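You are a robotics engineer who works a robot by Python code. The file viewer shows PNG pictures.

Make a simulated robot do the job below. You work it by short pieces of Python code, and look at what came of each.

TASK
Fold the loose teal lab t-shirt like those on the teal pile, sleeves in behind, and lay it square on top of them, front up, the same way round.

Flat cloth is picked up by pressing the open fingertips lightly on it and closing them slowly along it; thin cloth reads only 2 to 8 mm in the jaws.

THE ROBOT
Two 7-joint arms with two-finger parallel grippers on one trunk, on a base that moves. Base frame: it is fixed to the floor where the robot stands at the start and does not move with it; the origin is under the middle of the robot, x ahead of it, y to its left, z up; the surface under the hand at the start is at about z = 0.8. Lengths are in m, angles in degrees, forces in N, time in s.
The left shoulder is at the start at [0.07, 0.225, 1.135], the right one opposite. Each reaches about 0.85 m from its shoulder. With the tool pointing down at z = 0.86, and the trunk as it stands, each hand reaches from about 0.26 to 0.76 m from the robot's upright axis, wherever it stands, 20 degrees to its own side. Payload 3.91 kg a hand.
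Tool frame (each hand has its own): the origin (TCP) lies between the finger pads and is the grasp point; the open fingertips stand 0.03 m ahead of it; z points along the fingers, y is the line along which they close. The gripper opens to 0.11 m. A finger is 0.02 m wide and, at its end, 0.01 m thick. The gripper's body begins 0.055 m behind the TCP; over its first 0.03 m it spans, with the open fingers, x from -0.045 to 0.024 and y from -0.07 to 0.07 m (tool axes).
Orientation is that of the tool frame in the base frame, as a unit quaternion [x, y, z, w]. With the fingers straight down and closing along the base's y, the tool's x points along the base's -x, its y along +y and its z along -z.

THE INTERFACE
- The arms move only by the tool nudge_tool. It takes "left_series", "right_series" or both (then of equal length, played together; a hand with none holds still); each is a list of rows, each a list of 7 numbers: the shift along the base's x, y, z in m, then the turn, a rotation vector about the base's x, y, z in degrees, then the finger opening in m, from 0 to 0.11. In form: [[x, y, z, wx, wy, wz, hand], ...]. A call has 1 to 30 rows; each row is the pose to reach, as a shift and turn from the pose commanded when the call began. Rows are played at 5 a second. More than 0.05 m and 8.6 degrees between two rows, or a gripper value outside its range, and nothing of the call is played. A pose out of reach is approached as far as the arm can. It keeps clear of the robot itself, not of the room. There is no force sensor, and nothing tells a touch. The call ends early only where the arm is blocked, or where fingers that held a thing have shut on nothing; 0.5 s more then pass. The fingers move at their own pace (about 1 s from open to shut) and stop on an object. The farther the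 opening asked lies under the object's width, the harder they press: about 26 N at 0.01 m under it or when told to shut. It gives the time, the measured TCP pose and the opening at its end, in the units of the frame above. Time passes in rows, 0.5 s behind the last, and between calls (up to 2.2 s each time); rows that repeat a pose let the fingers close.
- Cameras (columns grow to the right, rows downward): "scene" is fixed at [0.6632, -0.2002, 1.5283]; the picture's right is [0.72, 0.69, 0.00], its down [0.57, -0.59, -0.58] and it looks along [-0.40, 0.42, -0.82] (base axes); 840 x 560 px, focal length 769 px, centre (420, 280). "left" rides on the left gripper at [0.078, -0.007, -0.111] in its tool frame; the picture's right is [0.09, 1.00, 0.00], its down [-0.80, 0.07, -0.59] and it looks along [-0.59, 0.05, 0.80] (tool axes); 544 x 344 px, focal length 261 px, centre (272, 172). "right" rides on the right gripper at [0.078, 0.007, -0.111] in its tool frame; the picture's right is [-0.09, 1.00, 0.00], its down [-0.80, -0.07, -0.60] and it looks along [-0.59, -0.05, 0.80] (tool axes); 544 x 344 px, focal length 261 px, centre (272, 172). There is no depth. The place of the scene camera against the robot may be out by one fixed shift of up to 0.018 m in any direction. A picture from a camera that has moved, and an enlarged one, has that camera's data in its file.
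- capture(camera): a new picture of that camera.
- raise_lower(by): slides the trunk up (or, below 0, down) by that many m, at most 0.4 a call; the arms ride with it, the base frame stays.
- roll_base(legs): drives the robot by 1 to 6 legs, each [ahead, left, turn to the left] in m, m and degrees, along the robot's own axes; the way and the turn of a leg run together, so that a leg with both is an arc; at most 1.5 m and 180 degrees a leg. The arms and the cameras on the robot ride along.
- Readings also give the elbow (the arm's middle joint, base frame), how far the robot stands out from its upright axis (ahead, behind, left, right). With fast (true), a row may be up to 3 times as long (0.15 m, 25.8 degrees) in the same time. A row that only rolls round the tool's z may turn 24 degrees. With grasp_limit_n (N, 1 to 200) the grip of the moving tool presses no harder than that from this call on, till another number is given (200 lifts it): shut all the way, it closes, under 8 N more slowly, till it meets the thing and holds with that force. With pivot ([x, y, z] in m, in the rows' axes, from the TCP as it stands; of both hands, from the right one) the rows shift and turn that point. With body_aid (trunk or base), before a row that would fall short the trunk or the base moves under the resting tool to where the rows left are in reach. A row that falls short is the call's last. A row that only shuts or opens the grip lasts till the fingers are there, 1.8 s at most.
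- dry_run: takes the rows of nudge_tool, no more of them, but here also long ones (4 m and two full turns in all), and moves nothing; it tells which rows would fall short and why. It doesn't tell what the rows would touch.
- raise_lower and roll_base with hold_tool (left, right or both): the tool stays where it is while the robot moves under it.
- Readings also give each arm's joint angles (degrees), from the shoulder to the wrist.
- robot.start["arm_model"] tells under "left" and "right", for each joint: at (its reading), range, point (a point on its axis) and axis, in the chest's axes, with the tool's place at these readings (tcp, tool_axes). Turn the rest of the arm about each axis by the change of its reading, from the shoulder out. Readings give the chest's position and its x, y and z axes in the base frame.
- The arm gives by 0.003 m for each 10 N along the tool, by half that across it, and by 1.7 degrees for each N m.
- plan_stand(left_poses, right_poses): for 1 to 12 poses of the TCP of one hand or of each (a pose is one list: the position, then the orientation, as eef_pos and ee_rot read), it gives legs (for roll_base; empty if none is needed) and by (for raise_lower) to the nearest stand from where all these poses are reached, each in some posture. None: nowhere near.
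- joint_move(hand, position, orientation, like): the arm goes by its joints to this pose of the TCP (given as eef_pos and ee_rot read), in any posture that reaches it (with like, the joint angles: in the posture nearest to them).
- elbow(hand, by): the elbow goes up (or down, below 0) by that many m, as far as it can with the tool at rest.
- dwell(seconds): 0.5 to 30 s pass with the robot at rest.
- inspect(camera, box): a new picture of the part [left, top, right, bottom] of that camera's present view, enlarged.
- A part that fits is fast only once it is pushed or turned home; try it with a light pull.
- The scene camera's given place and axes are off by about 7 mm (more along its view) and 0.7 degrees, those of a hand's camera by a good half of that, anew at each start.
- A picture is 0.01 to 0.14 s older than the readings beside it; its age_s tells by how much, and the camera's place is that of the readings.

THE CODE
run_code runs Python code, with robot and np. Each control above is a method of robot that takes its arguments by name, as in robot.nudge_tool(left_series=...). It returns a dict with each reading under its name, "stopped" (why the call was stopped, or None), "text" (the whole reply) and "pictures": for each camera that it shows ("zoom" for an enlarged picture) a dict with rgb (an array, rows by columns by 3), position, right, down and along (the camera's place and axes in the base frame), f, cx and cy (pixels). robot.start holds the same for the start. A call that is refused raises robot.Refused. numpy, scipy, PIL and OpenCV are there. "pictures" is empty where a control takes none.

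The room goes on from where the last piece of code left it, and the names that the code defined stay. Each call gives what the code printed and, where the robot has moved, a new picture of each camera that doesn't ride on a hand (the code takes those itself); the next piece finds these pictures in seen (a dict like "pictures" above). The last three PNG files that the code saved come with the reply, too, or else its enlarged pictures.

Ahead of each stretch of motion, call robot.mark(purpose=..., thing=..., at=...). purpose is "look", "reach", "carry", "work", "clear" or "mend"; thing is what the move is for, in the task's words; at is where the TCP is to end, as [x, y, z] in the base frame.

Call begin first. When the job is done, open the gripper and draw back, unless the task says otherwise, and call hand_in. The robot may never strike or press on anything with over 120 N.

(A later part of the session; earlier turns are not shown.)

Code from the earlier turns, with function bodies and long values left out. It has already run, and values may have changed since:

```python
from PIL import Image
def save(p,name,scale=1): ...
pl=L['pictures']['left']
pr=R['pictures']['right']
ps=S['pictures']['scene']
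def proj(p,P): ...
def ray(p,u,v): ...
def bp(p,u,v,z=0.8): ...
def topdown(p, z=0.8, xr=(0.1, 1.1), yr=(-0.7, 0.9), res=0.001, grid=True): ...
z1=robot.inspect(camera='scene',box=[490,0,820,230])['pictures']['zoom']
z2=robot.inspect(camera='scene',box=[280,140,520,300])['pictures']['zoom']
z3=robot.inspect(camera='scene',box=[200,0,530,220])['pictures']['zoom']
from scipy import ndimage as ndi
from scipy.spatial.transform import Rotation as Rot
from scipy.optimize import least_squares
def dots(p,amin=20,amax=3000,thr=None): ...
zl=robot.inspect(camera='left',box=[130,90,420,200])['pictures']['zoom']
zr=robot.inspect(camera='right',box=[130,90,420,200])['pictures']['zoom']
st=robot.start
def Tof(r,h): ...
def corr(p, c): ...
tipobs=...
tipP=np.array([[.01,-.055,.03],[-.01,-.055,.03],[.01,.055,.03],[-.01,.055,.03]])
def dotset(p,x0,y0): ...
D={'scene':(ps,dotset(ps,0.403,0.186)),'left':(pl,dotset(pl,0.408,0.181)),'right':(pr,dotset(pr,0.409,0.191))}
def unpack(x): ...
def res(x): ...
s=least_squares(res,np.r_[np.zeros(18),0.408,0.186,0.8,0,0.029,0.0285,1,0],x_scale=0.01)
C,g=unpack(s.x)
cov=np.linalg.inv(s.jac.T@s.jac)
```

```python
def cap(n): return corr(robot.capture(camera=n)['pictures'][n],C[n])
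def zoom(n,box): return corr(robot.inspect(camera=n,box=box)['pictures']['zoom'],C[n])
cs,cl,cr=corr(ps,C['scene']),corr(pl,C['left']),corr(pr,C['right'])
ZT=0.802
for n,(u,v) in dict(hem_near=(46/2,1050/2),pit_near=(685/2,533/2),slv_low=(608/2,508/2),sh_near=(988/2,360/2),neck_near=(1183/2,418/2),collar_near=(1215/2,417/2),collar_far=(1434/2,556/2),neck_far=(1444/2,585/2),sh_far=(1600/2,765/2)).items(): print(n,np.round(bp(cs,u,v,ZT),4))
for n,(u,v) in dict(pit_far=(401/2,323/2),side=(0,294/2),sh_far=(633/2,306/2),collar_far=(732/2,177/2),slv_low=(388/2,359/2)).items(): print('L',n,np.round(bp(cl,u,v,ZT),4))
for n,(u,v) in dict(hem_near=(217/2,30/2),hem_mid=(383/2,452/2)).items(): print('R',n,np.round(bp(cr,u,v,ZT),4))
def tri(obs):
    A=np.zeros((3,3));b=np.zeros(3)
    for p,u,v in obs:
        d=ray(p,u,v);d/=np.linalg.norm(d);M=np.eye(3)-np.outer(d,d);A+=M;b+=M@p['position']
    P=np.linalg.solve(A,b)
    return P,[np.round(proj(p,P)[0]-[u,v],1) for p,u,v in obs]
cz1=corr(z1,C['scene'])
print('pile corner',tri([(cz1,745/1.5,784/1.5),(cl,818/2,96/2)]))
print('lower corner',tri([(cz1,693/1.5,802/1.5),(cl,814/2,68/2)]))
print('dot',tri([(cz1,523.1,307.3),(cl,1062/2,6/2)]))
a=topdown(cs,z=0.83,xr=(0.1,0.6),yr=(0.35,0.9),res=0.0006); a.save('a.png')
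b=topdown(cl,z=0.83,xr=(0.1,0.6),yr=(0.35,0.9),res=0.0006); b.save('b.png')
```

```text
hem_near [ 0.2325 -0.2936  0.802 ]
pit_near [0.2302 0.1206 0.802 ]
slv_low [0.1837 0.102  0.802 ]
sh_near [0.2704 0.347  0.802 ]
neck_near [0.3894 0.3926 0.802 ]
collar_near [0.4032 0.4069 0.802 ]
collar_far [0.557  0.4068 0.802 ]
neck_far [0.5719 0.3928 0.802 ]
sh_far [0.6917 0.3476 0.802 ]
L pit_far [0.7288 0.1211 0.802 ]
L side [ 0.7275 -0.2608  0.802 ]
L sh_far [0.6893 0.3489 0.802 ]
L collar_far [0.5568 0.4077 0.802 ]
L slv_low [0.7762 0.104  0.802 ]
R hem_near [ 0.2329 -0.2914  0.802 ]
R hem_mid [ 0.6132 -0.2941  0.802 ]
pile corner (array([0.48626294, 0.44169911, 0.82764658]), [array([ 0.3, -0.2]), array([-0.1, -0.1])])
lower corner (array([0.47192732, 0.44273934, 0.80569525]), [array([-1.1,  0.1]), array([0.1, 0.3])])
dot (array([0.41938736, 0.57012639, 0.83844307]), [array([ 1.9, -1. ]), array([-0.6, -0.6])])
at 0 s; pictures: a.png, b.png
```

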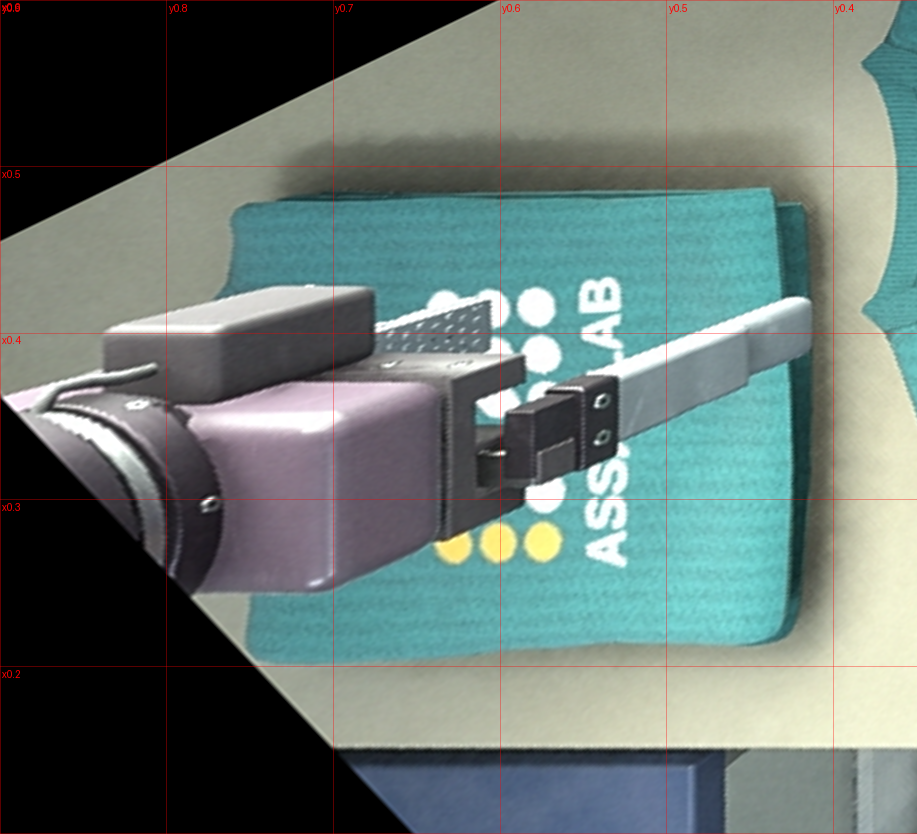

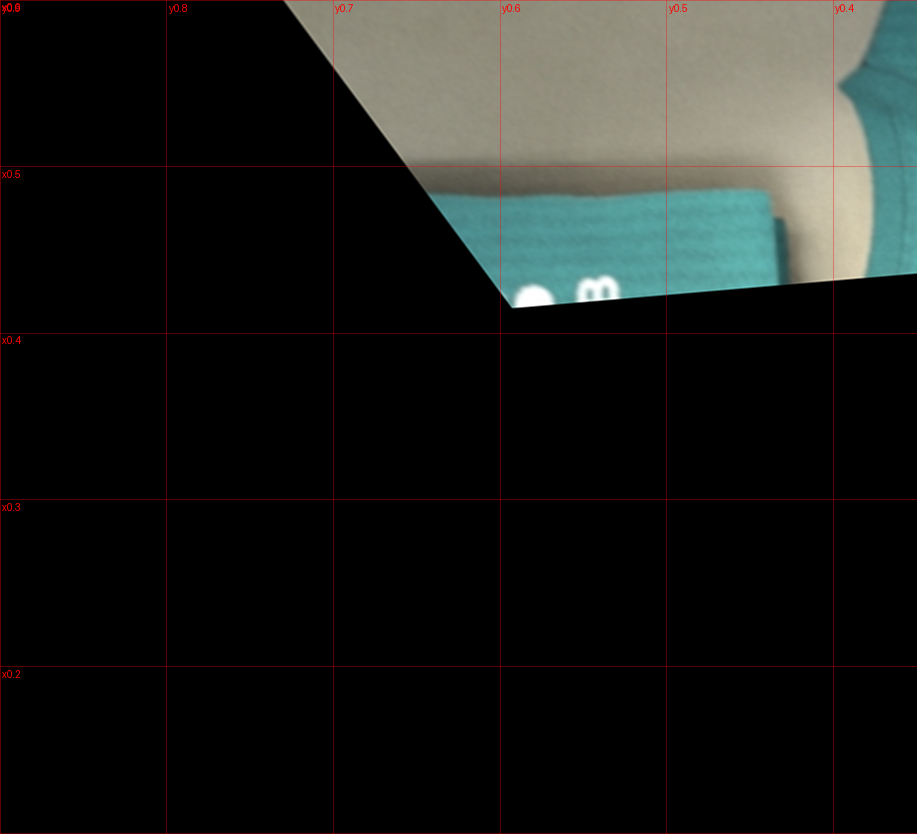

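```python
AM=st['arm_model']
def fk(h,q,full=False):
    m=AM[h]; Rm=np.eye(3); t=np.zeros(3); pts=[]
    for i in range(7):
        a=np.array(m['axis'][i]);a=a/np.linalg.norm(a); p=np.array(m['point'][i])
        pts.append(Rm@p+t)
        Ri=Rot.from_rotvec(a*np.radians(q[i]-m['at'][i])).as_matrix()
        t=t+Rm@(p-Ri@p); Rm=Rm@Ri
    P=Rm@np.array(m['tcp'])+t; Rt=Rm@np.array(m['tool_axes']).T
    return (P,Rt,np.array(pts)) if full else (P,Rt)
def ik(h,P,Rt,q0,chest=(0.0037,0.0003,1.1345),head=0,wq=0.0003):
    Rc=Rot.from_euler('z',head,degrees=True).as_matrix()
    Pc=Rc.T@(np.array(P)-chest); Rtc=Rc.T@Rt
    rg=np.array(AM[h]['range']); q0=np.clip(q0,rg[:,0]+2.1,rg[:,1]-2.1)
    def f(q):
        p,r=fk(h,q)
        return np.r_[(p-Pc)*10,Rot.from_matrix(r@Rtc.T).as_rotvec()*2,wq*(q-q0)]
    s=least_squares(f,q0,bounds=(rg[:,0]+2,rg[:,1]-2))
    return s.x,np.linalg.norm(s.fun[:3])/10,np.degrees(np.linalg.norm(s.fun[3:6])/2)
RD=np.diag([-1.,1,-1])
def ori(yaw,ty=0,tx=0):
    return Rot.from_rotvec([np.radians(tx),0,0]).as_matrix()@Rot.from_rotvec([0,np.radians(ty),0]).as_matrix()@Rot.from_rotvec([0,0,np.radians(yaw)]).as_matrix()@RD
print(ori(-90,-30))
for h,y in (('left',0.345),('right',-0.265)):
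    q=np.array(AM[h]['at']); print(h)
    for (x,z,yaw,ty) in [(0.38,0.95,-45,0),(0.34,0.83,-90,0),(0.45,0.98,-90,0),(0.545,1.09,-90,0),(0.42,0.95,-90,-20),(0.30,0.835,-90,-30),(0.27,0.835,-90,-30),(0.4,0.9,-90,-10),(0.55,0.83,-90,0),(0.42,0.98,-90,0),(0.295,1.09,-90,0),(0.42,0.95,-90,15),(0.55,0.835,-90,30),(0.58,0.835,-90,30)]:
        q,e,er=ik(h,[x,y,z],ori(yaw,ty),q); print((x,z,yaw,ty),np.round(q),round(e,4),round(er,1),np.round(fk(h,q,True)[2][3]+[0,0,1.1345],2))
```

```text
[[-1.92296269e-16  8.66025404e-01  5.00000000e-01]
 [ 1.00000000e+00  2.22044605e-16  0.00000000e+00]
 [-1.11022302e-16  5.00000000e-01 -8.66025404e-01]]
left
(0.38, 0.95, -45, 0) [ 150.   67. -145.  121.  -82.   19.   90.] 0.0117 0.1 [0.14 0.5  1.24]
(0.34, 0.83, -90, 0) [ 133.   81. -145.  126.  -76.   -2.   42.] 0.0 0.0 [0.12 0.52 1.16]
(0.45, 0.98, -90, 0) [ 143.   57. -139.  105.  -82.   25.   38.] 0.0 0.0 [0.18 0.47 1.27]
(0.545, 1.09, -90, 0) [ 143.   32. -145.   75.  -82.   45.   25.] 0.0037 2.1 [0.24 0.38 1.33]
(0.42, 0.95, -90, -20) [ 154.   83. -144.  128.  -80.   -1.   42.] 0.0 0.0 [0.1  0.52 1.17]
(0.3, 0.835, -90, -30) [ 137.  145. -133.  142.  -82.  -33.    0.] 0.0129 2.4 [-0.08  0.41  0.95]
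(0.27, 0.835, -90, -30) [ 131.  145. -128.  142.  -81.  -26.   -1.] 0.0239 5.7 [-0.1   0.41  0.97]
(0.4, 0.9, -90, -10) [ 126.   81. -123.  124.  -82.   -1.   42.] 0.0 0.0 [0.12 0.52 1.16]
(0.55, 0.83, -90, 0) [ 105.   45. -124.   77.  -70.   15.   31.] 0.0 0.0 [0.28 0.43 1.18]
(0.42, 0.98, -90, 0) [ 150.   60. -144.  112.  -82.   25.   41.] 0.0 0.0 [0.16 0.48 1.27]
(0.295, 1.09, -90, 0) [ 168.   47. -145.  128.  -82.   44.   57.] 0.0918 7.0 [0.13 0.44 1.34]
(0.42, 0.95, -90, 15) [ 138.   49. -145.  101.  -82.   35.   36.] 0.0041 0.9 [0.22 0.44 1.28]
(0.55, 0.835, -90, 30) [ 101.   21. -145.   48.  -82.   50.   15.] 0.0137 8.1 [0.35 0.32 1.17]
(0.58, 0.835, -90, 30) [  98.   18. -145.   40.  -82.   51.   13.] 0.0202 11.2 [0.35 0.31 1.16]
right
(0.38, 0.95, -45, 0) [ 151.   54. -145.  128.  -70.   24. -163.] 0.0 0.0 [ 0.17 -0.46  1.29]
(0.34, 0.83, -90, 0) [ 129.   61. -145.  132.  -64.    1. -117.] 0.0 0.0 [ 0.2  -0.48  1.22]
(0.45, 0.98, -90, 0) [ 140.   47. -134.  111.  -75.   28. -126.] 0.0 0.0 [ 0.21 -0.44  1.29]
(0.545, 1.09, -90, 0) [ 141.   25. -140.   76.  -82.   48. -146.] 0.0 0.0 [ 0.25 -0.34  1.34]
(0.42, 0.95, -90, -20) [ 150.   63. -143.  134.  -67.    2. -117.] 0.0 0.0 [ 0.15 -0.49  1.26]
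(0.3, 0.835, -90, -30) [ 125.  101. -145.  142.  -58.  -31. -149.] 0.0434 8.2 [ 0.04 -0.52  1.09]
(0.27, 0.835, -90, -30) [ 140.  139. -145.  142.  -82.  -32. -170.] 0.052 11.4 [-0.06 -0.43  0.96]
(0.4, 0.9, -90, -10) [ 127.   66. -126.  129.  -75.    1. -120.] 0.0 0.0 [ 0.18 -0.49  1.21]
(0.55, 0.83, -90, 0) [ 108.   37. -128.   82.  -65.   17. -135.] 0.0 0.0 [ 0.31 -0.39  1.2 ]
(0.42, 0.98, -90, 0) [ 138.   54. -127.  117.  -82.   25. -125.] 0.0 0.0 [ 0.2  -0.46  1.27]
(0.295, 1.09, -90, 0) [ 168.   51. -134.  133.  -82.   49. -114.] 0.0451 3.1 [ 0.12 -0.45  1.33]
(0.42, 0.95, -90, 15) [ 139.   38. -145.  107.  -71.   42. -128.] 0.0 0.0 [ 0.24 -0.4   1.31]
(0.55, 0.835, -90, 30) [ 101.   12. -145.   48.  -82.   56. -157.] 0.0103 5.7 [ 0.36 -0.28  1.17]
(0.58, 0.835, -90, 30) [  98.   10. -145.   41.  -82.   56. -159.] 0.0173 9.1 [ 0.36 -0.27  1.16]
at 0 s; pictures: none, as the robot has not moved
```

```python
import time
def rod(a,t):
    K=np.array([[0,-a[2],a[1]],[a[2],0,-a[0]],[-a[1],a[0],0]]); return np.eye(3)+np.sin(t)*K+(1-np.cos(t))*K@K
MD={h:dict(ax=np.array([np.array(a)/np.linalg.norm(a) for a in AM[h]['axis']]),pt=np.array(AM[h]['point']),at=np.array(AM[h]['at']),rg=np.array(AM[h]['range']),tcp=np.array(AM[h]['tcp']),R=Rot.from_matrix(np.array(AM[h]['tool_axes']).T).as_matrix()) for h in AM}
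def fkj(h,q):
    m=MD[h]; Rm=np.eye(3); t=np.zeros(3); pts=np.zeros((7,3)); axs=np.zeros((7,3))
    for i in range(7):
        p=m['pt'][i]; pts[i]=Rm@p+t; axs[i]=Rm@m['ax'][i]
        Ri=rod(m['ax'][i],np.radians(q[i]-m['at'][i])); t=t+Rm@(p-Ri@p); Rm=Rm@Ri
    P=Rm@m['tcp']+t
    J=np.vstack([np.cross(axs,P-pts).T,axs.T])
    return P,Rm@m['R'],J,pts
def ik2(h,P,Rt,q0,chest,head=0,it=60):
    Rc=rod([0,0,1],np.radians(head)); Pc=Rc.T@(np.array(P)-chest); Rtc=Rc.T@Rt
    rg=MD[h]['rg']; lo,hi=rg[:,0]+1,rg[:,1]-1; q=np.clip(np.array(q0,float),lo,hi); W=np.array([1,1,1,.25,.25,.25])
    for k in range(it):
        p,r,J,pts=fkj(h,q); e=np.r_[Pc-p,Rot.from_matrix(Rtc@r.T).as_rotvec()]*W; J=J*W[:,None]
        g=np.radians(np.maximum(0,lo+25-q)-np.maximum(0,q-hi+25))*0.25*(k<it-10)
        free=np.ones(7,bool)
        for _ in range(3):
            Jf=J*free; Ji=Jf.T@np.linalg.inv(Jf@Jf.T+1e-5*np.eye(6)); gf=g*free
            dq=Ji@e+(gf-Ji@(Jf@gf))
            bad=((q<=lo+1e-6)&(dq<0))|((q>=hi-1e-6)&(dq>0))
            if not bad.any(): break
            free&=~bad
        dq=np.degrees(dq); mx=np.abs(dq).max()
        if mx>8: dq*=8/mx
        q=np.clip(q+dq,lo,hi)
        if mx<0.02: break
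    p,r,J,pts=fkj(h,q)
    return q,np.linalg.norm(p-Pc),np.degrees(Rot.from_matrix(Rtc@r.T).magnitude()),min((q-rg[:,0]).min(),(rg[:,1]-q).min()),Rc@pts[3]+chest
t0=time.time()
path=[(0.34,0.83,0),(0.45,0.98,0),(0.555,1.09,0),(0.42,0.95,-20),(0.30,0.835,-30),(0.4,0.9,-10),(0.56,0.83,0),(0.42,0.98,0),(0.30,1.09,0),(0.30,1.09,-20),(0.42,0.95,15),(0.54,0.835,20),(0.54,0.835,30)]
print(path)
for bx in (0,-0.06):
  for dz in (0,0.1,0.2,0.3):
    for h,y in (('left',0.345),('right',-0.265)):
        q=MD[h]['at']; out=[]
        for x,z,ty in path:
            q,e,er,mg,el=ik2(h,[x,y,z],ori(-90,ty),q,np.array([0.0037+bx,0,1.1345+dz]),it=40)
            out.append('%4d'%mg if e<0.001 and er<0.5 else ' X%02d'%min(99,e*1000+er*4))
        print(bx,dz,h[0],''.join(out))
print(time.time()-t0)
```

```text
[(0.34, 0.83, 0), (0.45, 0.98, 0), (0.555, 1.09, 0), (0.42, 0.95, -20), (0.3, 0.835, -30), (0.4, 0.9, -10), (0.56, 0.83, 0), (0.42, 0.98, 0), (0.3, 1.09, 0), (0.3, 1.09, -20), (0.42, 0.95, 15), (0.54, 0.835, 20), (0.54, 0.835, 30)]
0 0 l    4   1 X07   1 X15   2  16   1 X99 X99   1   2 X39
0 0 r   11   8   3   9 X51   5  17   7 X45 X62   6   5 X25
0 0.1 l   22   7   5  18   9  15  21   5 X75 X99   5   7 X62
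0 0.1 r   22  12   9  14 X11  19  23  11   1 X70  11   9 X50
0 0.2 l   23  17  11  25  25  32  25  13 X41 X26  13 X22 X84
0 0.2 r   24  19  14  23 X08  25  25  18   1 X64  14 X08 X73
0 0.3 l   23  27  18  25  25  39   1  26   8   4  21 X78 X99
0 0.3 r   23  25  20  25   2  28  12  25   9   1   9 X65 X99
-0.06 0 l    9   4 X24   9   4   9  15   2 X65 X80   1 X34 X80
-0.06 0 r   14  10 X09  14   1   8  16   9 X06 X21   7 X23 X69
-0.06 0.1 l   22  11   3  22  16  18  21   9 X33 X51   6 X62 X99
-0.06 0.1 r   23  14   9  22  11  20  22  13   1 X08  11 X48 X99
-0.06 0.2 l   23  19  11  25  25  31 X02  18   1   4  13 X88 X99
-0.06 0.2 r   24  20  13  25   5  29   9  20   7   1  14 X77 X99
-0.06 0.3 l   23  27  18  25  25  37 X65 X99 X99 X99 X40 X84 X99
-0.06 0.3 r   23  26  19  25  10  28 X48  20  14   8  20 X99 X99
1.4041070938110352
at 0 s; pictures: none, as the robot has not moved
```

```python
for h in MD:
    for q in ([0,0,0,90,0,0,0],[20,20,0,90,0,-70,0],[20,20,0,90,0,70,0]):
        P,Rm,J,pts=fkj(h,q); print(h,q,np.round(P,2),np.round(Rm[:,2],2),np.round(Rm[:,0],2),np.round(pts[3],2))
path=[(0.34,0.83,0),(0.45,0.98,0),(0.555,1.09,0),(0.42,0.95,-20),(0.30,0.835,-30),(0.4,0.9,-10),(0.56,0.83,0),(0.42,0.98,0),(0.30,1.09,0),(0.30,1.09,-20),(0.42,0.95,15),(0.54,0.835,20),(0.54,0.835,30)]
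for dz in (0.1,0.15,0.2,0.25,0.3):
  for s6 in (-70,70):
    for h,y in (('left',0.345),('right',-0.265)):
        q=np.array([10,20,0,90,0,s6,90 if h=='left' else -90]); out=[]
        for k,(x,z,ty) in enumerate(path):
            q,e,er,mg,el=ik2(h,[x,y,z],ori(-90,ty),q,np.array([0.0037,0,1.1345+dz]),it=60)
            if k==0: q0=q.copy(); el0=el
            out.append('%4d'%mg if e<0.001 and er<0.5 else ' X%02d'%min(99,e*1000+er*4))
        print(dz,s6,h[0],''.join(out),np.round(q0),np.round(el0,2))
```

```text
left [0, 0, 0, 90, 0, 0, 0] [ 0.64  0.22 -0.32] [1. 0. 0.] [ 0.  0. -1.] [ 0.09  0.22 -0.3 ]
left [20, 20, 0, 90, 0, -70, 0] [ 0.65  0.4  -0.29] [ 0.63  0.32 -0.71] [-0.77  0.12 -0.63] [ 0.18  0.33 -0.26]
left [20, 20, 0, 90, 0, 70, 0] [0.53 0.27 0.03] [ 0.02 -0.32  0.95] [0.99 0.12 0.02] [ 0.18  0.33 -0.26]
right [0, 0, 0, 90, 0, 0, 0] [ 0.64 -0.23 -0.32] [ 1. -0.  0.] [ 0.  0. -1.] [ 0.09 -0.23 -0.3 ]
right [20, 20, 0, 90, 0, -70, 0] [ 0.65 -0.4  -0.29] [ 0.63 -0.32 -0.71] [-0.77 -0.12 -0.63] [ 0.18 -0.33 -0.26]
right [20, 20, 0, 90, 0, 70, 0] [ 0.53 -0.27  0.03] [0.02 0.32 0.95] [ 0.99 -0.12  0.02] [ 0.18 -0.33 -0.26]
0.1 -70 l    9   7   5  17   9  15  23   5 X75 X99   4   8 X62 [ 28.  77. -51. 115. -75. -20.  31.] [0.12 0.51 1.17]
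0.1 -70 r    8  13  10  14 X11  19  23  11   1 X70  11   9 X50 [  58.   67.  -83.  119.  -75.  -22. -132.] [ 0.18 -0.49  1.17]
0.1 70 l   12   7   5  17   9  15  23   5 X75 X99   4   8 X62 [ 45.  79. -70. 116. -71. -17.  32.] [0.13 0.52 1.19]
0.1 70 r    8  13  10  14 X11  19  23  11   1 X70  11   9 X50 [  57.   67.  -83.  119.  -75.  -22. -132.] [ 0.18 -0.49  1.17]
0.15 -70 l   13  12   8  22  17  23  24  10 X62 X89   8 X01 X71 [ 17.  71. -45. 108. -70. -25.  24.] [0.12 0.5  1.18]
0.15 -70 r   11  16  12  18 X13  25  26  15 X05 X74  13   6 X54 [  39.   63.  -69.  112.  -72.  -29. -140.] [ 0.17 -0.49  1.17]
0.15 70 l   22  12   8  22  17  23  24  10 X62 X89   8 X01 X71 [ 48.  75. -82. 109. -62. -20.  28.] [0.14 0.51 1.22]
0.15 70 r   16  16  12  18 X13  25  26  15 X05 X74  13   6 X54 [  50.   64.  -83.  113.  -68.  -26. -138.] [ 0.18 -0.49  1.19]
0.2 -70 l   15  13  11  25  25  32  25  16 X41 X26  13 X22 X91 [  4.  61. -32. 100. -68. -33.  13.] [0.1  0.48 1.18]
0.2 -70 r   16  18  14  23 X08  25  25  18   1 X64  16 X09 X77 [  25.   58.  -58.  104.  -68.  -35. -151.] [ 0.15 -0.47  1.18]
0.2 70 l   31  16  11  25  25  32  25  16 X41 X26  13 X22 X91 [ 53.  70. -95. 102. -52. -19.  26.] [0.16 0.5  1.26]
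0.2 70 r   23  18  14  23 X08  25  25  18   1 X64  16 X09 X77 [  45.   61.  -85.  105.  -60.  -28. -145.] [ 0.19 -0.48  1.22]
0.25 -70 l   19  12  15  25  25  40  26  20   1 X03  17 X37 X99 [ -3.  50. -22.  90. -64. -40.  -2.] [0.08 0.45 1.18]
0.25 -70 r   14  17  17  25   1  26  24  23   4 X38  18 X38 X99 [  26.   55.  -67.   95.  -57.  -34. -157.] [ 0.16 -0.46  1.22]
0.25 70 l   36  21  15  25  25  40  26  20   1 X03  17 X37 X99 [  59.   63. -110.   94.  -42.  -16.   26.] [0.2  0.48 1.3 ]
0.25 70 r   24  20  17  25   1  26  24  23   4 X38  18 X38 X99 [  49.   56.  -97.   97.  -50.  -26. -147.] [ 0.21 -0.46  1.26]
0.3 -70 l   28  13  18  25  25  39   1 X99 X99 X99 X92 X32 X65 [ -3.  44. -23.  80. -55. -41. -14.] [0.08 0.43 1.21]
0.3 -70 r   15  20  20  25   2  28  12  25   9   1  17 X68 X99 [  39.   51.  -89.   86.  -45.  -27. -156.] [ 0.2  -0.45  1.27]
0.3 70 l   25  26  19  25  25  39   1 X99 X99 X99 X92 X79 X99 [  60.   55. -121.   84.  -33.  -12.   28.] [0.23 0.46 1.33]
0.3 70 r   24  23  20  25   2  28  12  25   9   1  17 X68 X99 [  52.   49. -109.   87.  -40.  -21. -147.] [ 0.23 -0.44  1.3 ]
at 0 s; pictures: none, as the robot has not moved
```

```python
def chest_of(bx,by,hd,dz): return np.array([bx+0.007*np.cos(np.radians(hd)),by+0.007*np.sin(np.radians(hd)),1.1345+dz])
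def scan(h,poses,chest,hd,q,show=False):
    out=[]
    for k,(P,Rt) in enumerate(poses):
        q,e,er,mg,el=ik2(h,P,Rt,q,chest,hd,it=60 if k==0 else 40)
        out.append('%4d'%mg if e<0.001 and er<0.5 else ' X%02d'%min(99,e*1000+er*4))
        if show: print('   ',h,np.round(P,3),np.round(q),np.round(el,2),out[-1])
    return ''.join(out),q
qL=np.array([110,65,-125,105,-55,0,30.]); qR=np.array([110,55,-125,110,-50,0,-120.])
print('fold2')
for dz in (0.15,0.2,0.25):
    for h,y,q in (('left',0.345,qL),('right',-0.265,qR)):
        pp=[(0.57,0.83,0),(0.45,0.98,10),(0.32,1.09,0),(0.32,1.09,10),(0.32,1.09,20),(0.32,1.09,30),(0.45,0.95,20),(0.56,0.835,5),(0.56,0.835,10),(0.56,0.835,20)]
        print(dz,h[0],scan(h,[([x,y,z],ori(-90,t)) for x,z,t in pp],chest_of(0,0,0,dz),0,q)[0])
print('grasp3')
for dz in (0.2,0.25):
  for (bx,by,hd) in ((0,0,0),(0,0.05,20),(0,0.1,40),(0,0.15,55)):
    for yawL,yawR in ((0,0),(-180,-180)):
        a=scan('left',[([0.32,0.05,z],ori(yawL)) for z in (0.84,1.0,1.1,1.2)],chest_of(bx,by,hd,dz),hd,qL+[0,0,0,0,0,0,yawL+90])
        b=scan('right',[([0.55,0.05,z],ori(yawR)) for z in (0.84,1.0,1.1,1.2)],chest_of(bx,by,hd,dz),hd,np.r_[qR[:6],-160 if yawR==0 else -30])
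        print(dz,bx,by,hd,yawL,a[0],round(a[1][6]),'|',b[0],round(b[1][6]))
print('lay3')
for dz in (0.2,0.3):
  for (bx,by,hd) in ((0,0.15,45),(0,0.15,60),(0,0.15,75),(0,0.2,60),(-0.05,0.2,60)):
    pp=[(0.45,1.21,30),(0.6,1.21,40),(0.78,1.21,50),(0.62,1.03,45),(0.455,0.87,35)]
    a=scan('left',[([0.235,y,z],ori(0,0,t)) for y,z,t in pp],chest_of(bx,by,hd,dz),hd,qL+[0,0,0,0,0,0,90])
    b=scan('right',[([0.465,y,z],ori(-180,0,t)) for y,z,t in pp],chest_of(bx,by,hd,dz),hd,np.r_[qR[:6],-30])
    print(dz,bx,by,hd,a[0],round(a[1][6]),'|',b[0],round(b[1][6]))
```

```text
fold2
0.15 l   25   8 X50 X42 X43 X57   7  23  18 X23
0.15 r   25  13   1   1   2   3  12  23  19 X08
0.2 l   25  13 X29 X19 X16 X26  11  25  17 X46
0.2 r   25  16   3   4   4   4  14  24  19 X31
0.25 l   25  17   1   1   1   1  14  18 X08 X65
0.25 r   23  19   7   7   7   7  16  21   2 X58
grasp3
0.2 0 0 0 0    8 X48 X79 X82 171 |  X81 X22   1   1 -170
0.2 0 0 0 -180   25  20  13  14 17 |  X02  12  13  11 -16
0.2 0 0.05 20 0   12 X13 X37 X36 171 |  X63 X42 X39 X47 -171
0.2 0 0.05 20 -180   11  10  13  18 9 |   25  21  17  14 -11
0.2 0 0.1 40 0    1 X11 X74 X99 26 |  X97 X94 X94 X99 -171
0.2 0 0.1 40 -180    1 X11 X74 X99 -149 |   25  10 X04 X54 -13
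0.2 0 0.15 55 0  X60 X86 X99 X99 27 |  X99 X53 X99 X99 -171
0.2 0 0.15 55 -180  X60 X77 X99 X99 -149 |   25  19  18   7 -28
0.25 0 0 0 0   19 X26 X66 X84 171 |  X99 X37 X10   1 -170
0.25 0 0 0 -180   25  23  16  12 18 |  X22  10  13  12 -15
0.25 0 0.05 20 0   14   1 X28 X39 171 |  X73 X47 X39 X42 -171
0.25 0 0.05 20 -180   12  10  11  15 9 |   25  23  19  16 -10
0.25 0 0.1 40 0  X02   1 X36 X99 29 |  X95 X95 X93 X98 -171
0.25 0 0.1 40 -180  X02   1 X36 X99 -149 |   25  18   2 X29 -15
0.25 0 0.15 55 0  X72 X72 X98 X99 31 |  X99 X25 X79 X99 -171
0.25 0 0.15 55 -180  X73 X70 X98 X99 -148 |   25  24  20  12 -27
lay3
0.2 0 0.15 45   16  12   7   8   1 156 |   25  38  11  27  25 -2
0.2 0 0.15 60    9  13  13   7   1 139 |   19  25  28  25  25 -5
0.2 0 0.15 75  X04   1   6   1  11 66 |    4  17  33  38  36 -10
0.2 0 0.2 60    5   9  12   4 X30 142 |   11  25  29  25  25 -11
0.2 -0.05 0.2 60  X07   2   9   1 X37 124 |   11  25  29  25  25 -11
0.3 0 0.15 45   10  10   8   5   7 134 |   34  38   9  25  25 -6
0.3 0 0.15 60    2  11  14   5  12 99 |   22  30  34  25  25 -6
0.3 0 0.15 75  X26   1   7   7   6 58 |   14  32  36  25  25 -4
0.3 0 0.2 60  X02   5  11   1  11 93 |   15  27  31  25  25 -11
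0.3 -0.05 0.2 60  X27   1   9   1   6 70 |   24  26  31  25  25 -10
at 0 s; pictures: none, as the robot has not moved
```

```python
from scipy.spatial.transform import Slerp
from scipy.interpolate import CubicSpline, PchipInterpolator
CMD={}; GR={'left':0.11,'right':0.11}; last=st
def sync(r):
    global last
    last=r
    for h in('left','right'): CMD[h]=Tof(r,h)
sync(st)
def rows_for(h,poses):
    t0,R0=CMD[h]
    return [[float(v) for v in np.r_[np.array(P)-t0,np.degrees(Rot.from_matrix(Rt@R0.T).as_rotvec()),g]] for P,Rt,g in poses]
def ease(n,a=0.25):
    t=np.linspace(0,1,2001); v=np.minimum(1,np.minimum(t,1-t)/a); v=0.5-0.5*np.cos(np.pi*v); s=np.cumsum(v); s/=s[-1]
    return np.interp(np.arange(1,n+1)/n,t,s)
def path(h,wps,n,knots=None,a=0.25):
    # wps: list of (P,R,grip); smooth path from the commanded pose through them
    P=np.array([CMD[h][0]]+[w[0] for w in wps],float); Rs=Rot.from_matrix([CMD[h][1]]+[w[1] for w in wps]); G=[GR[h]]+[w[2] for w in wps]
    if knots is None:
        d=np.maximum(np.linalg.norm(np.diff(P,axis=0),axis=1),1e-3); knots=np.r_[0,np.cumsum(d)]/d.sum()
    s=np.clip(ease(n,a),0,1); knots=np.array(knots,float); knots[-1]=1
    Pi=PchipInterpolator(knots,P)(s); Ri=Slerp(knots,Rs)(s).as_matrix(); Gi=np.interp(s,knots,G)
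    return list(zip(Pi,Ri,Gi))
def report(r):
    print('t',r['time_s'],'stopped',r['stopped'])
    for h in('left','right'):
        t,Rm=Tof(r,h); print(' ',h,t,'err mm',np.round((t-CMD[h][0])*1000,1),'deg',np.round(np.degrees(Rot.from_matrix(Rm@CMD[h][1].T).as_rotvec()),1),'grip',r[h+'_grip_width'],r[h+'_joint angles'],r[h+'_elbow'])
def play(Lp=None,Rp=None,dry=False,**kw):
    global last
    a={}
    if Lp: a['left_series']=rows_for('left',Lp)
    if Rp: a['right_series']=rows_for('right',Rp)
    if dry:
        r=robot.dry_run(**a); print(r['text']); return r
    r=robot.nudge_tool(**a,**kw); last=r
    for h,pp in(('left',Lp),('right',Rp)):
        if pp: CMD[h]=(np.array(pp[-1][0]),pp[-1][1]); GR[h]=pp[-1][2]
    report(r)
    if r['stopped']: print(r['text'])
    return r
YL,YR=0.343,-0.263
robot.mark(purpose='reach',thing='loose teal t-shirt, near side fold line',at=[0.34,YL,0.83])
r=robot.raise_lower(by=0.22,hold_tool='both'); print(r['text']); report(r); sync(r)
Lp=path('left',[([0.34,YL,0.865],ori(-90),0.05)],15); Rp=path('right',[([0.34,YR,0.865],ori(-90),0.05)],15)
d=play(Lp,Rp,dry=True)
```

```text
time_s: 3.9
left_eef_pos: [0.502, 0.2452, 1.1216]
left_ee_rot: [0.001, 1.0, -0.001, 0.001]
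left_grip_width: 0.11
left_joint angles: [130.2, 36.4, -141.3, 101.9, -59.4, 25.5, 148.0]
left_elbow: [0.27, 0.393, 1.503]
right_eef_pos: [0.2932, -0.0919, 1.065]
right_ee_rot: [-0.001, 1.0, -0.001, -0.002]
right_grip_width: 0.11
right_joint angles: [130.0, 16.8, -132.7, 137.9, -44.1, 7.4, -160.8]
right_elbow: [0.302, -0.298, 1.531]
trunk travel left (down, up): [-0.85, 0.09]
robot x, y, heading: [-0.0032, 0.0018, 0.1]
stands out: [0.55, 0.26, 0.48, 0.38]
chest position: [0.0053, 0.0009, 1.354]
chest axes: [[1.0, 0.0, -0.0039], [0.0, 1.0, -0.0007], [0.0039, 0.0007, 1.0]]
t 3.9 stopped None
  left [0.502  0.2452 1.1216] err mm [ 0.2  0.5 -1.4] deg [-0.1  0.  -0. ] grip 0.11 [130.2, 36.4, -141.3, 101.9, -59.4, 25.5, 148.0] [0.27, 0.393, 1.503]
  right [ 0.2932 -0.0919  1.065 ] err mm [ 0.1  0.2 -0.7] deg [0. 0. 0.] grip 0.11 [130.0, 16.8, -132.7, 137.9, -44.1, 7.4, -160.8] [0.302, -0.298, 1.531]
every row is in reach
at 4 s; pictures: scene
```

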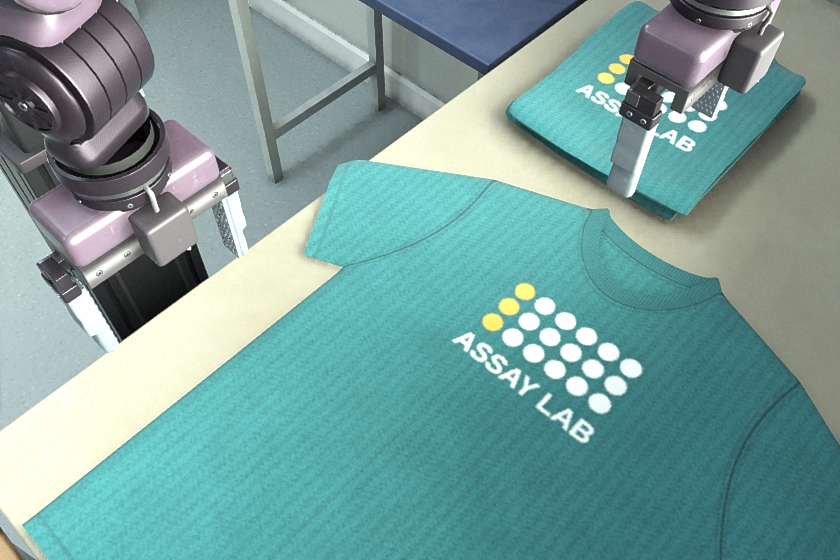

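```python
r=play(Lp,Rp)
l1,r1=cap('left'),cap('right')
save(l1,'l1.png',2); save(r1,'r1.png',2)
```

```text
t 8.3 stopped None
  left [0.3387 0.3416 0.8669] err mm [-1.3 -1.4  1.9] deg [-0.2  0.1 -0.2] grip 0.0491 [79.0, 69.4, -124.1, 107.0, -47.5, -15.5, 32.6] [0.187, 0.5, 1.321]
  right [ 0.3385 -0.2634  0.8665] err mm [-1.5 -0.4  1.5] deg [ 0.1 -0.1 -0.2] grip 0.0493 [77.9, 58.1, -123.5, 110.3, -49.5, -20.1, -133.1] [0.237, -0.471, 1.308]
at 8 s; pictures: scene, l1.png, r1.png
```

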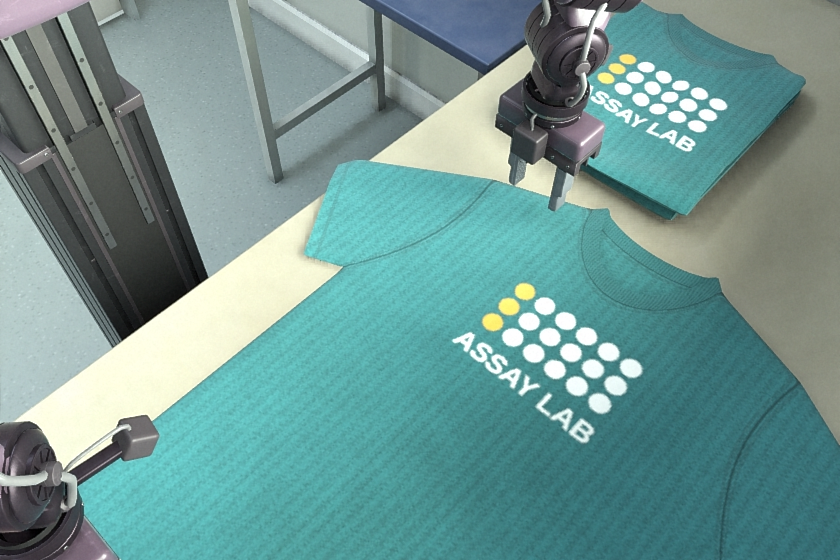

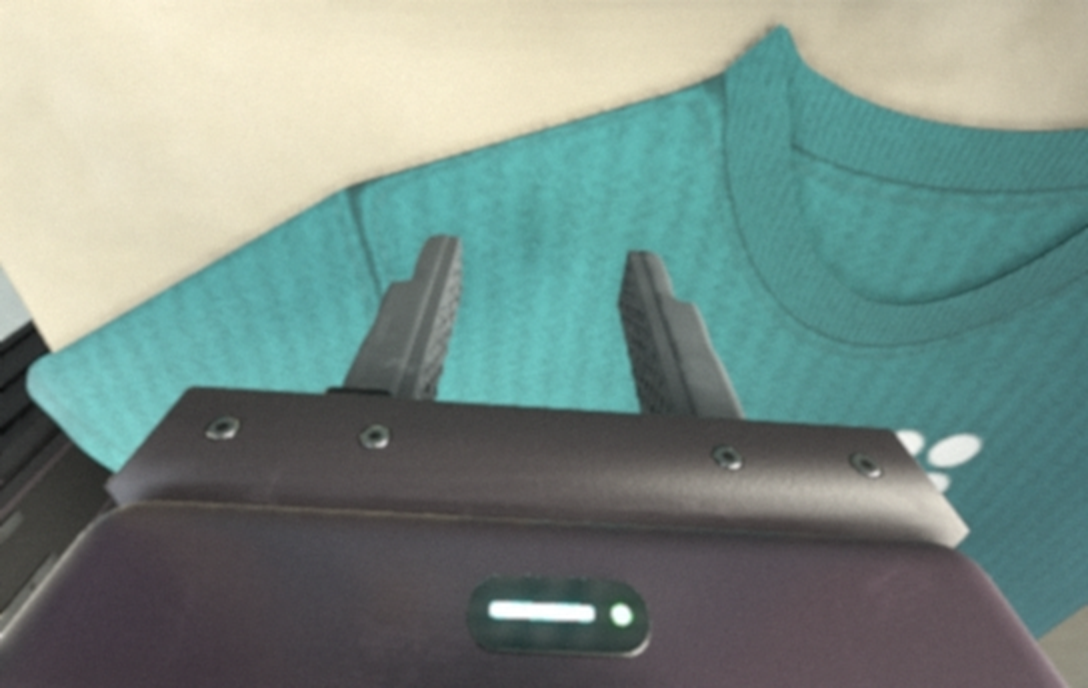

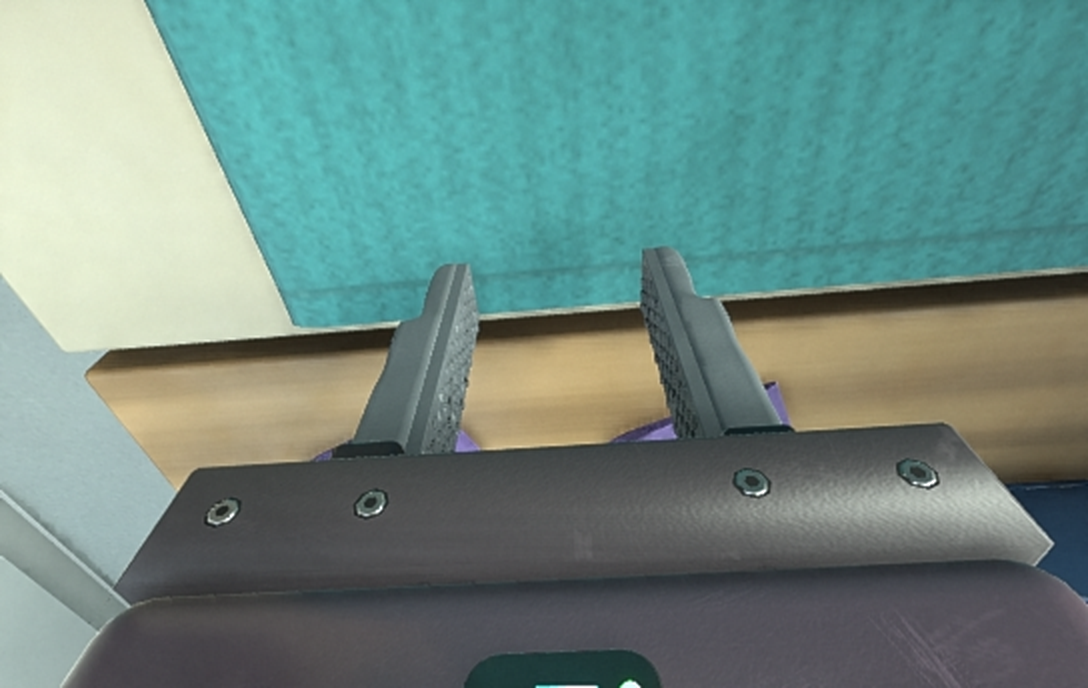

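```python
print('hem corner',tri([(r1,294/2,325/2),(cr,217/2,30/2)]),tri([(r1,294/2,325/2),(cs,23,525)]))
print('collar tip',tri([(l1,781/2,24/2),(cs,1215/2,417/2)]))
print('shoulder',tri([(l1,352/2,186/2),(cs,988/2,360/2)]))
print('dot',tri([(l1,954/2,450/2),(cl,270.1,15.5)]))
for n,p,u,v in (('hem',r1,294,325),('hem2',r1,1080,268),('tablecorner',r1,64,351),('collar',l1,781,24),('neck',l1,727,74),('sh',l1,352,186),('dot',l1,954,450)): print(n,np.round(bp(p,u/2,v/2,ZT),4))
pile0=zoom('scene',[490,0,820,230]); save(pile0,'pile0.png',1.5)
topdown(pile0,z=0.833,xr=(0.15,0.55),yr=(0.38,0.85),res=0.0005).save('pile0t.png')
```

```text
hem corner (array([ 0.23285969, -0.29130067,  0.80280455]), [array([-0.1, -0.4]), array([-0.3,  0.1])]) (array([ 0.23059995, -0.29395828,  0.79911403]), [array([ 0.2, -0.1]), array([-0.1, -0.2])])
collar tip (array([0.40328555, 0.40816324, 0.80104207]), [array([-1.1,  0.6]), array([ 0.4, -0.1])])
shoulder (array([0.27073583, 0.34808089, 0.80035535]), [array([-1.5,  0.3]), array([0.6, 0.5])])
dot (array([0.48111805, 0.26101897, 0.8433072 ]), [array([-39. ,  15.1]), array([14.9, 18.2])])
hem [ 0.2323 -0.2922  0.802 ]
hem2 [ 0.5291 -0.295   0.802 ]
tablecorner [ 0.1331 -0.2957  0.802 ]
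collar [0.4034 0.4086 0.802 ]
neck [0.3916 0.3944 0.802 ]
sh [0.2724 0.349  0.802 ]
dot [0.5536 0.2392 0.802 ]
at 8 s; pictures: pile0.png, pile0t.png
```

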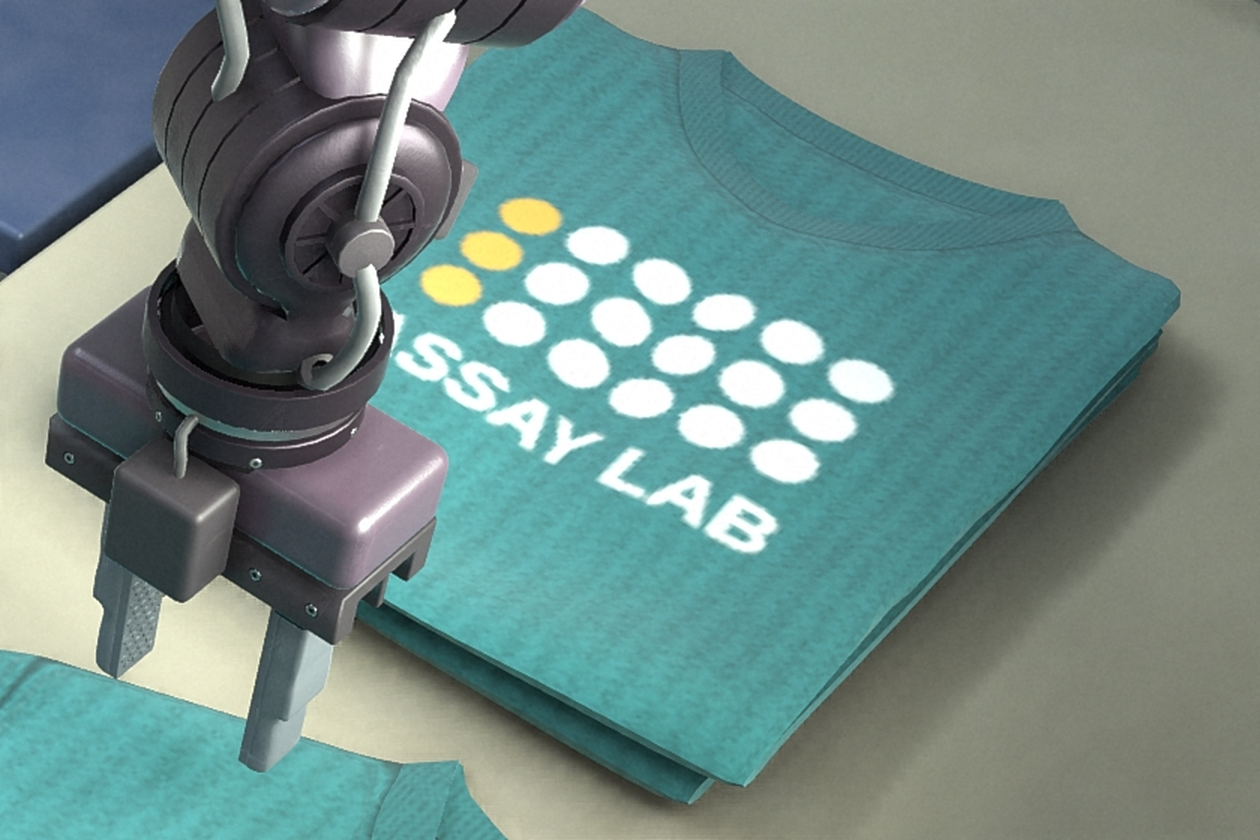

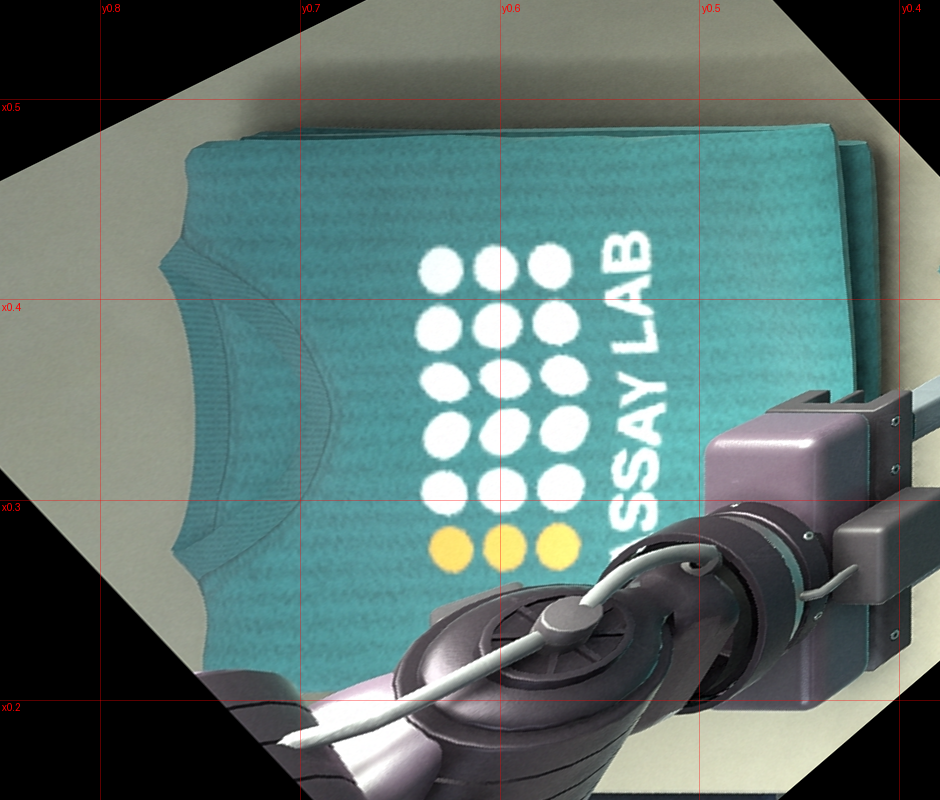

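```python
Lp=path('left',[([0.341,YL+0.002,0.8285],ori(-90),0.05)],5,a=0.4); Rp=path('right',[([0.341,YR,0.8285],ori(-90),0.05)],5,a=0.4)
r=play(Lp,Rp)
l2,r2=cap('left'),cap('right')
def pair(a,b,name,s=1.5):
    im=Image.fromarray(np.hstack([a['rgb'],b['rgb']])); im.resize((int(im.width*s),int(im.height*s)),Image.LANCZOS).save(name)
pair(l2,r2,'h.png')
```

```text
t 9.6 stopped None
  left [0.3389 0.3438 0.8329] err mm [-2.1 -1.2  4.4] deg [-0.2 -0.  -0.2] grip 0.0491 [71.2, 66.1, -120.9, 101.0, -43.1, -15.6, 30.2] [0.197, 0.492, 1.301]
  right [ 0.3396 -0.2637  0.8323] err mm [-1.4 -0.7  3.8] deg [ 0.1 -0.2 -0.2] grip 0.0493 [73.4, 54.4, -124.2, 104.3, -44.4, -20.2, -135.3] [0.247, -0.459, 1.291]
at 10 s; pictures: scene, h.png
```

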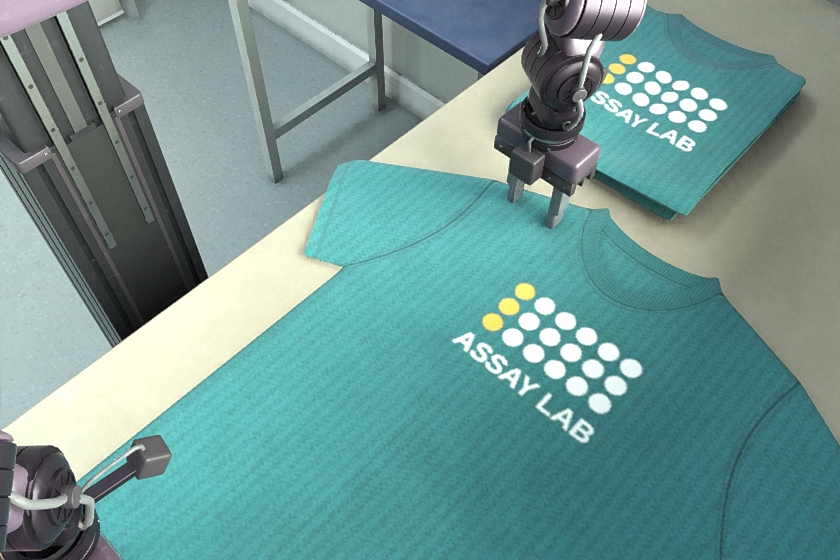

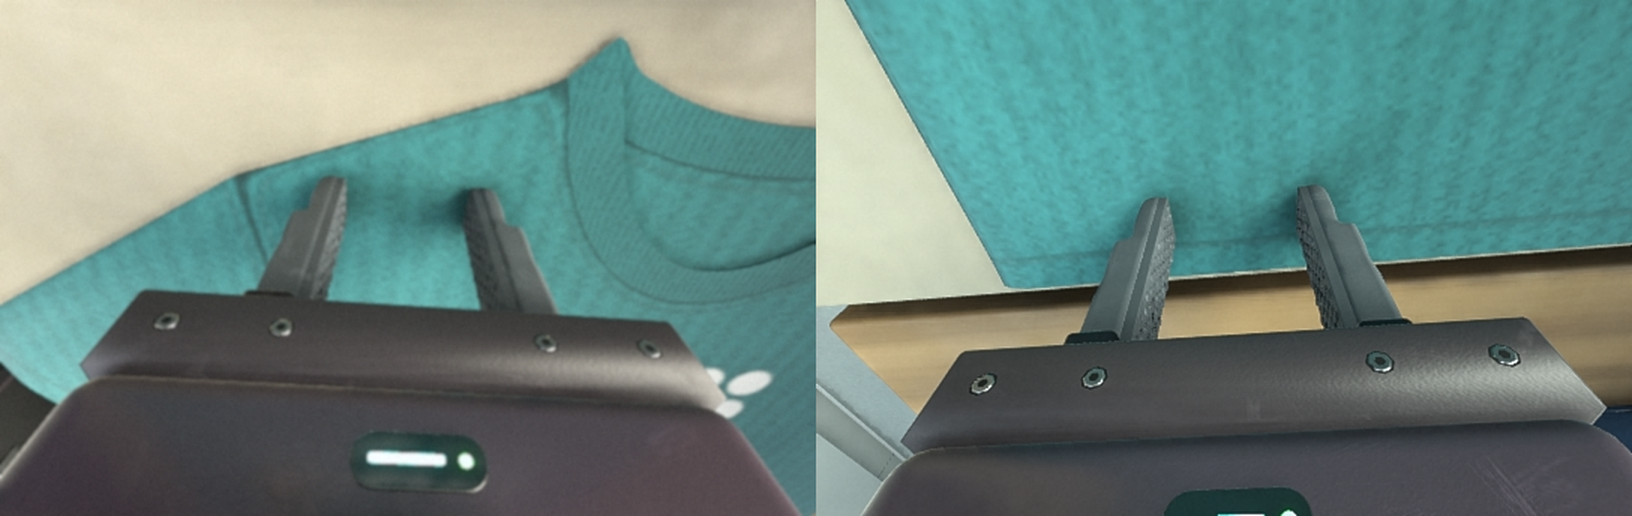

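```python
def grip_rows(h,gs,dz=None):
    return [(CMD[h][0]+[0,0,0 if dz is None else dz[i]],CMD[h][1],g) for i,g in enumerate(gs)]
gs=[0.045,0.04,0.035,0.03,0.025,0.02,0.014,0.007,0.0,0.0]
r=play(grip_rows('left',gs),grip_rows('right',gs))
l3,r3=cap('left'),cap('right'); pair(l3,r3,'h.png')
save(zoom('scene',[440,130,640,263]),'z.png')
```

```text
t 13.5 stopped None
  left [0.3396 0.3436 0.8329] err mm [-1.4 -1.4  4.4] deg [ 0.2 -0.2  0.2] grip 0.0036 [71.0, 66.1, -120.6, 101.2, -43.2, -16.2, 30.6] [0.197, 0.492, 1.3]
  right [ 0.3404 -0.263   0.8322] err mm [-0.6  0.   3.7] deg [ 0.  0. -0.] grip 0.0041 [73.4, 54.2, -124.1, 104.1, -44.8, -19.9, -135.3] [0.248, -0.458, 1.29]
at 14 s; pictures: scene, h.png, z.png
```

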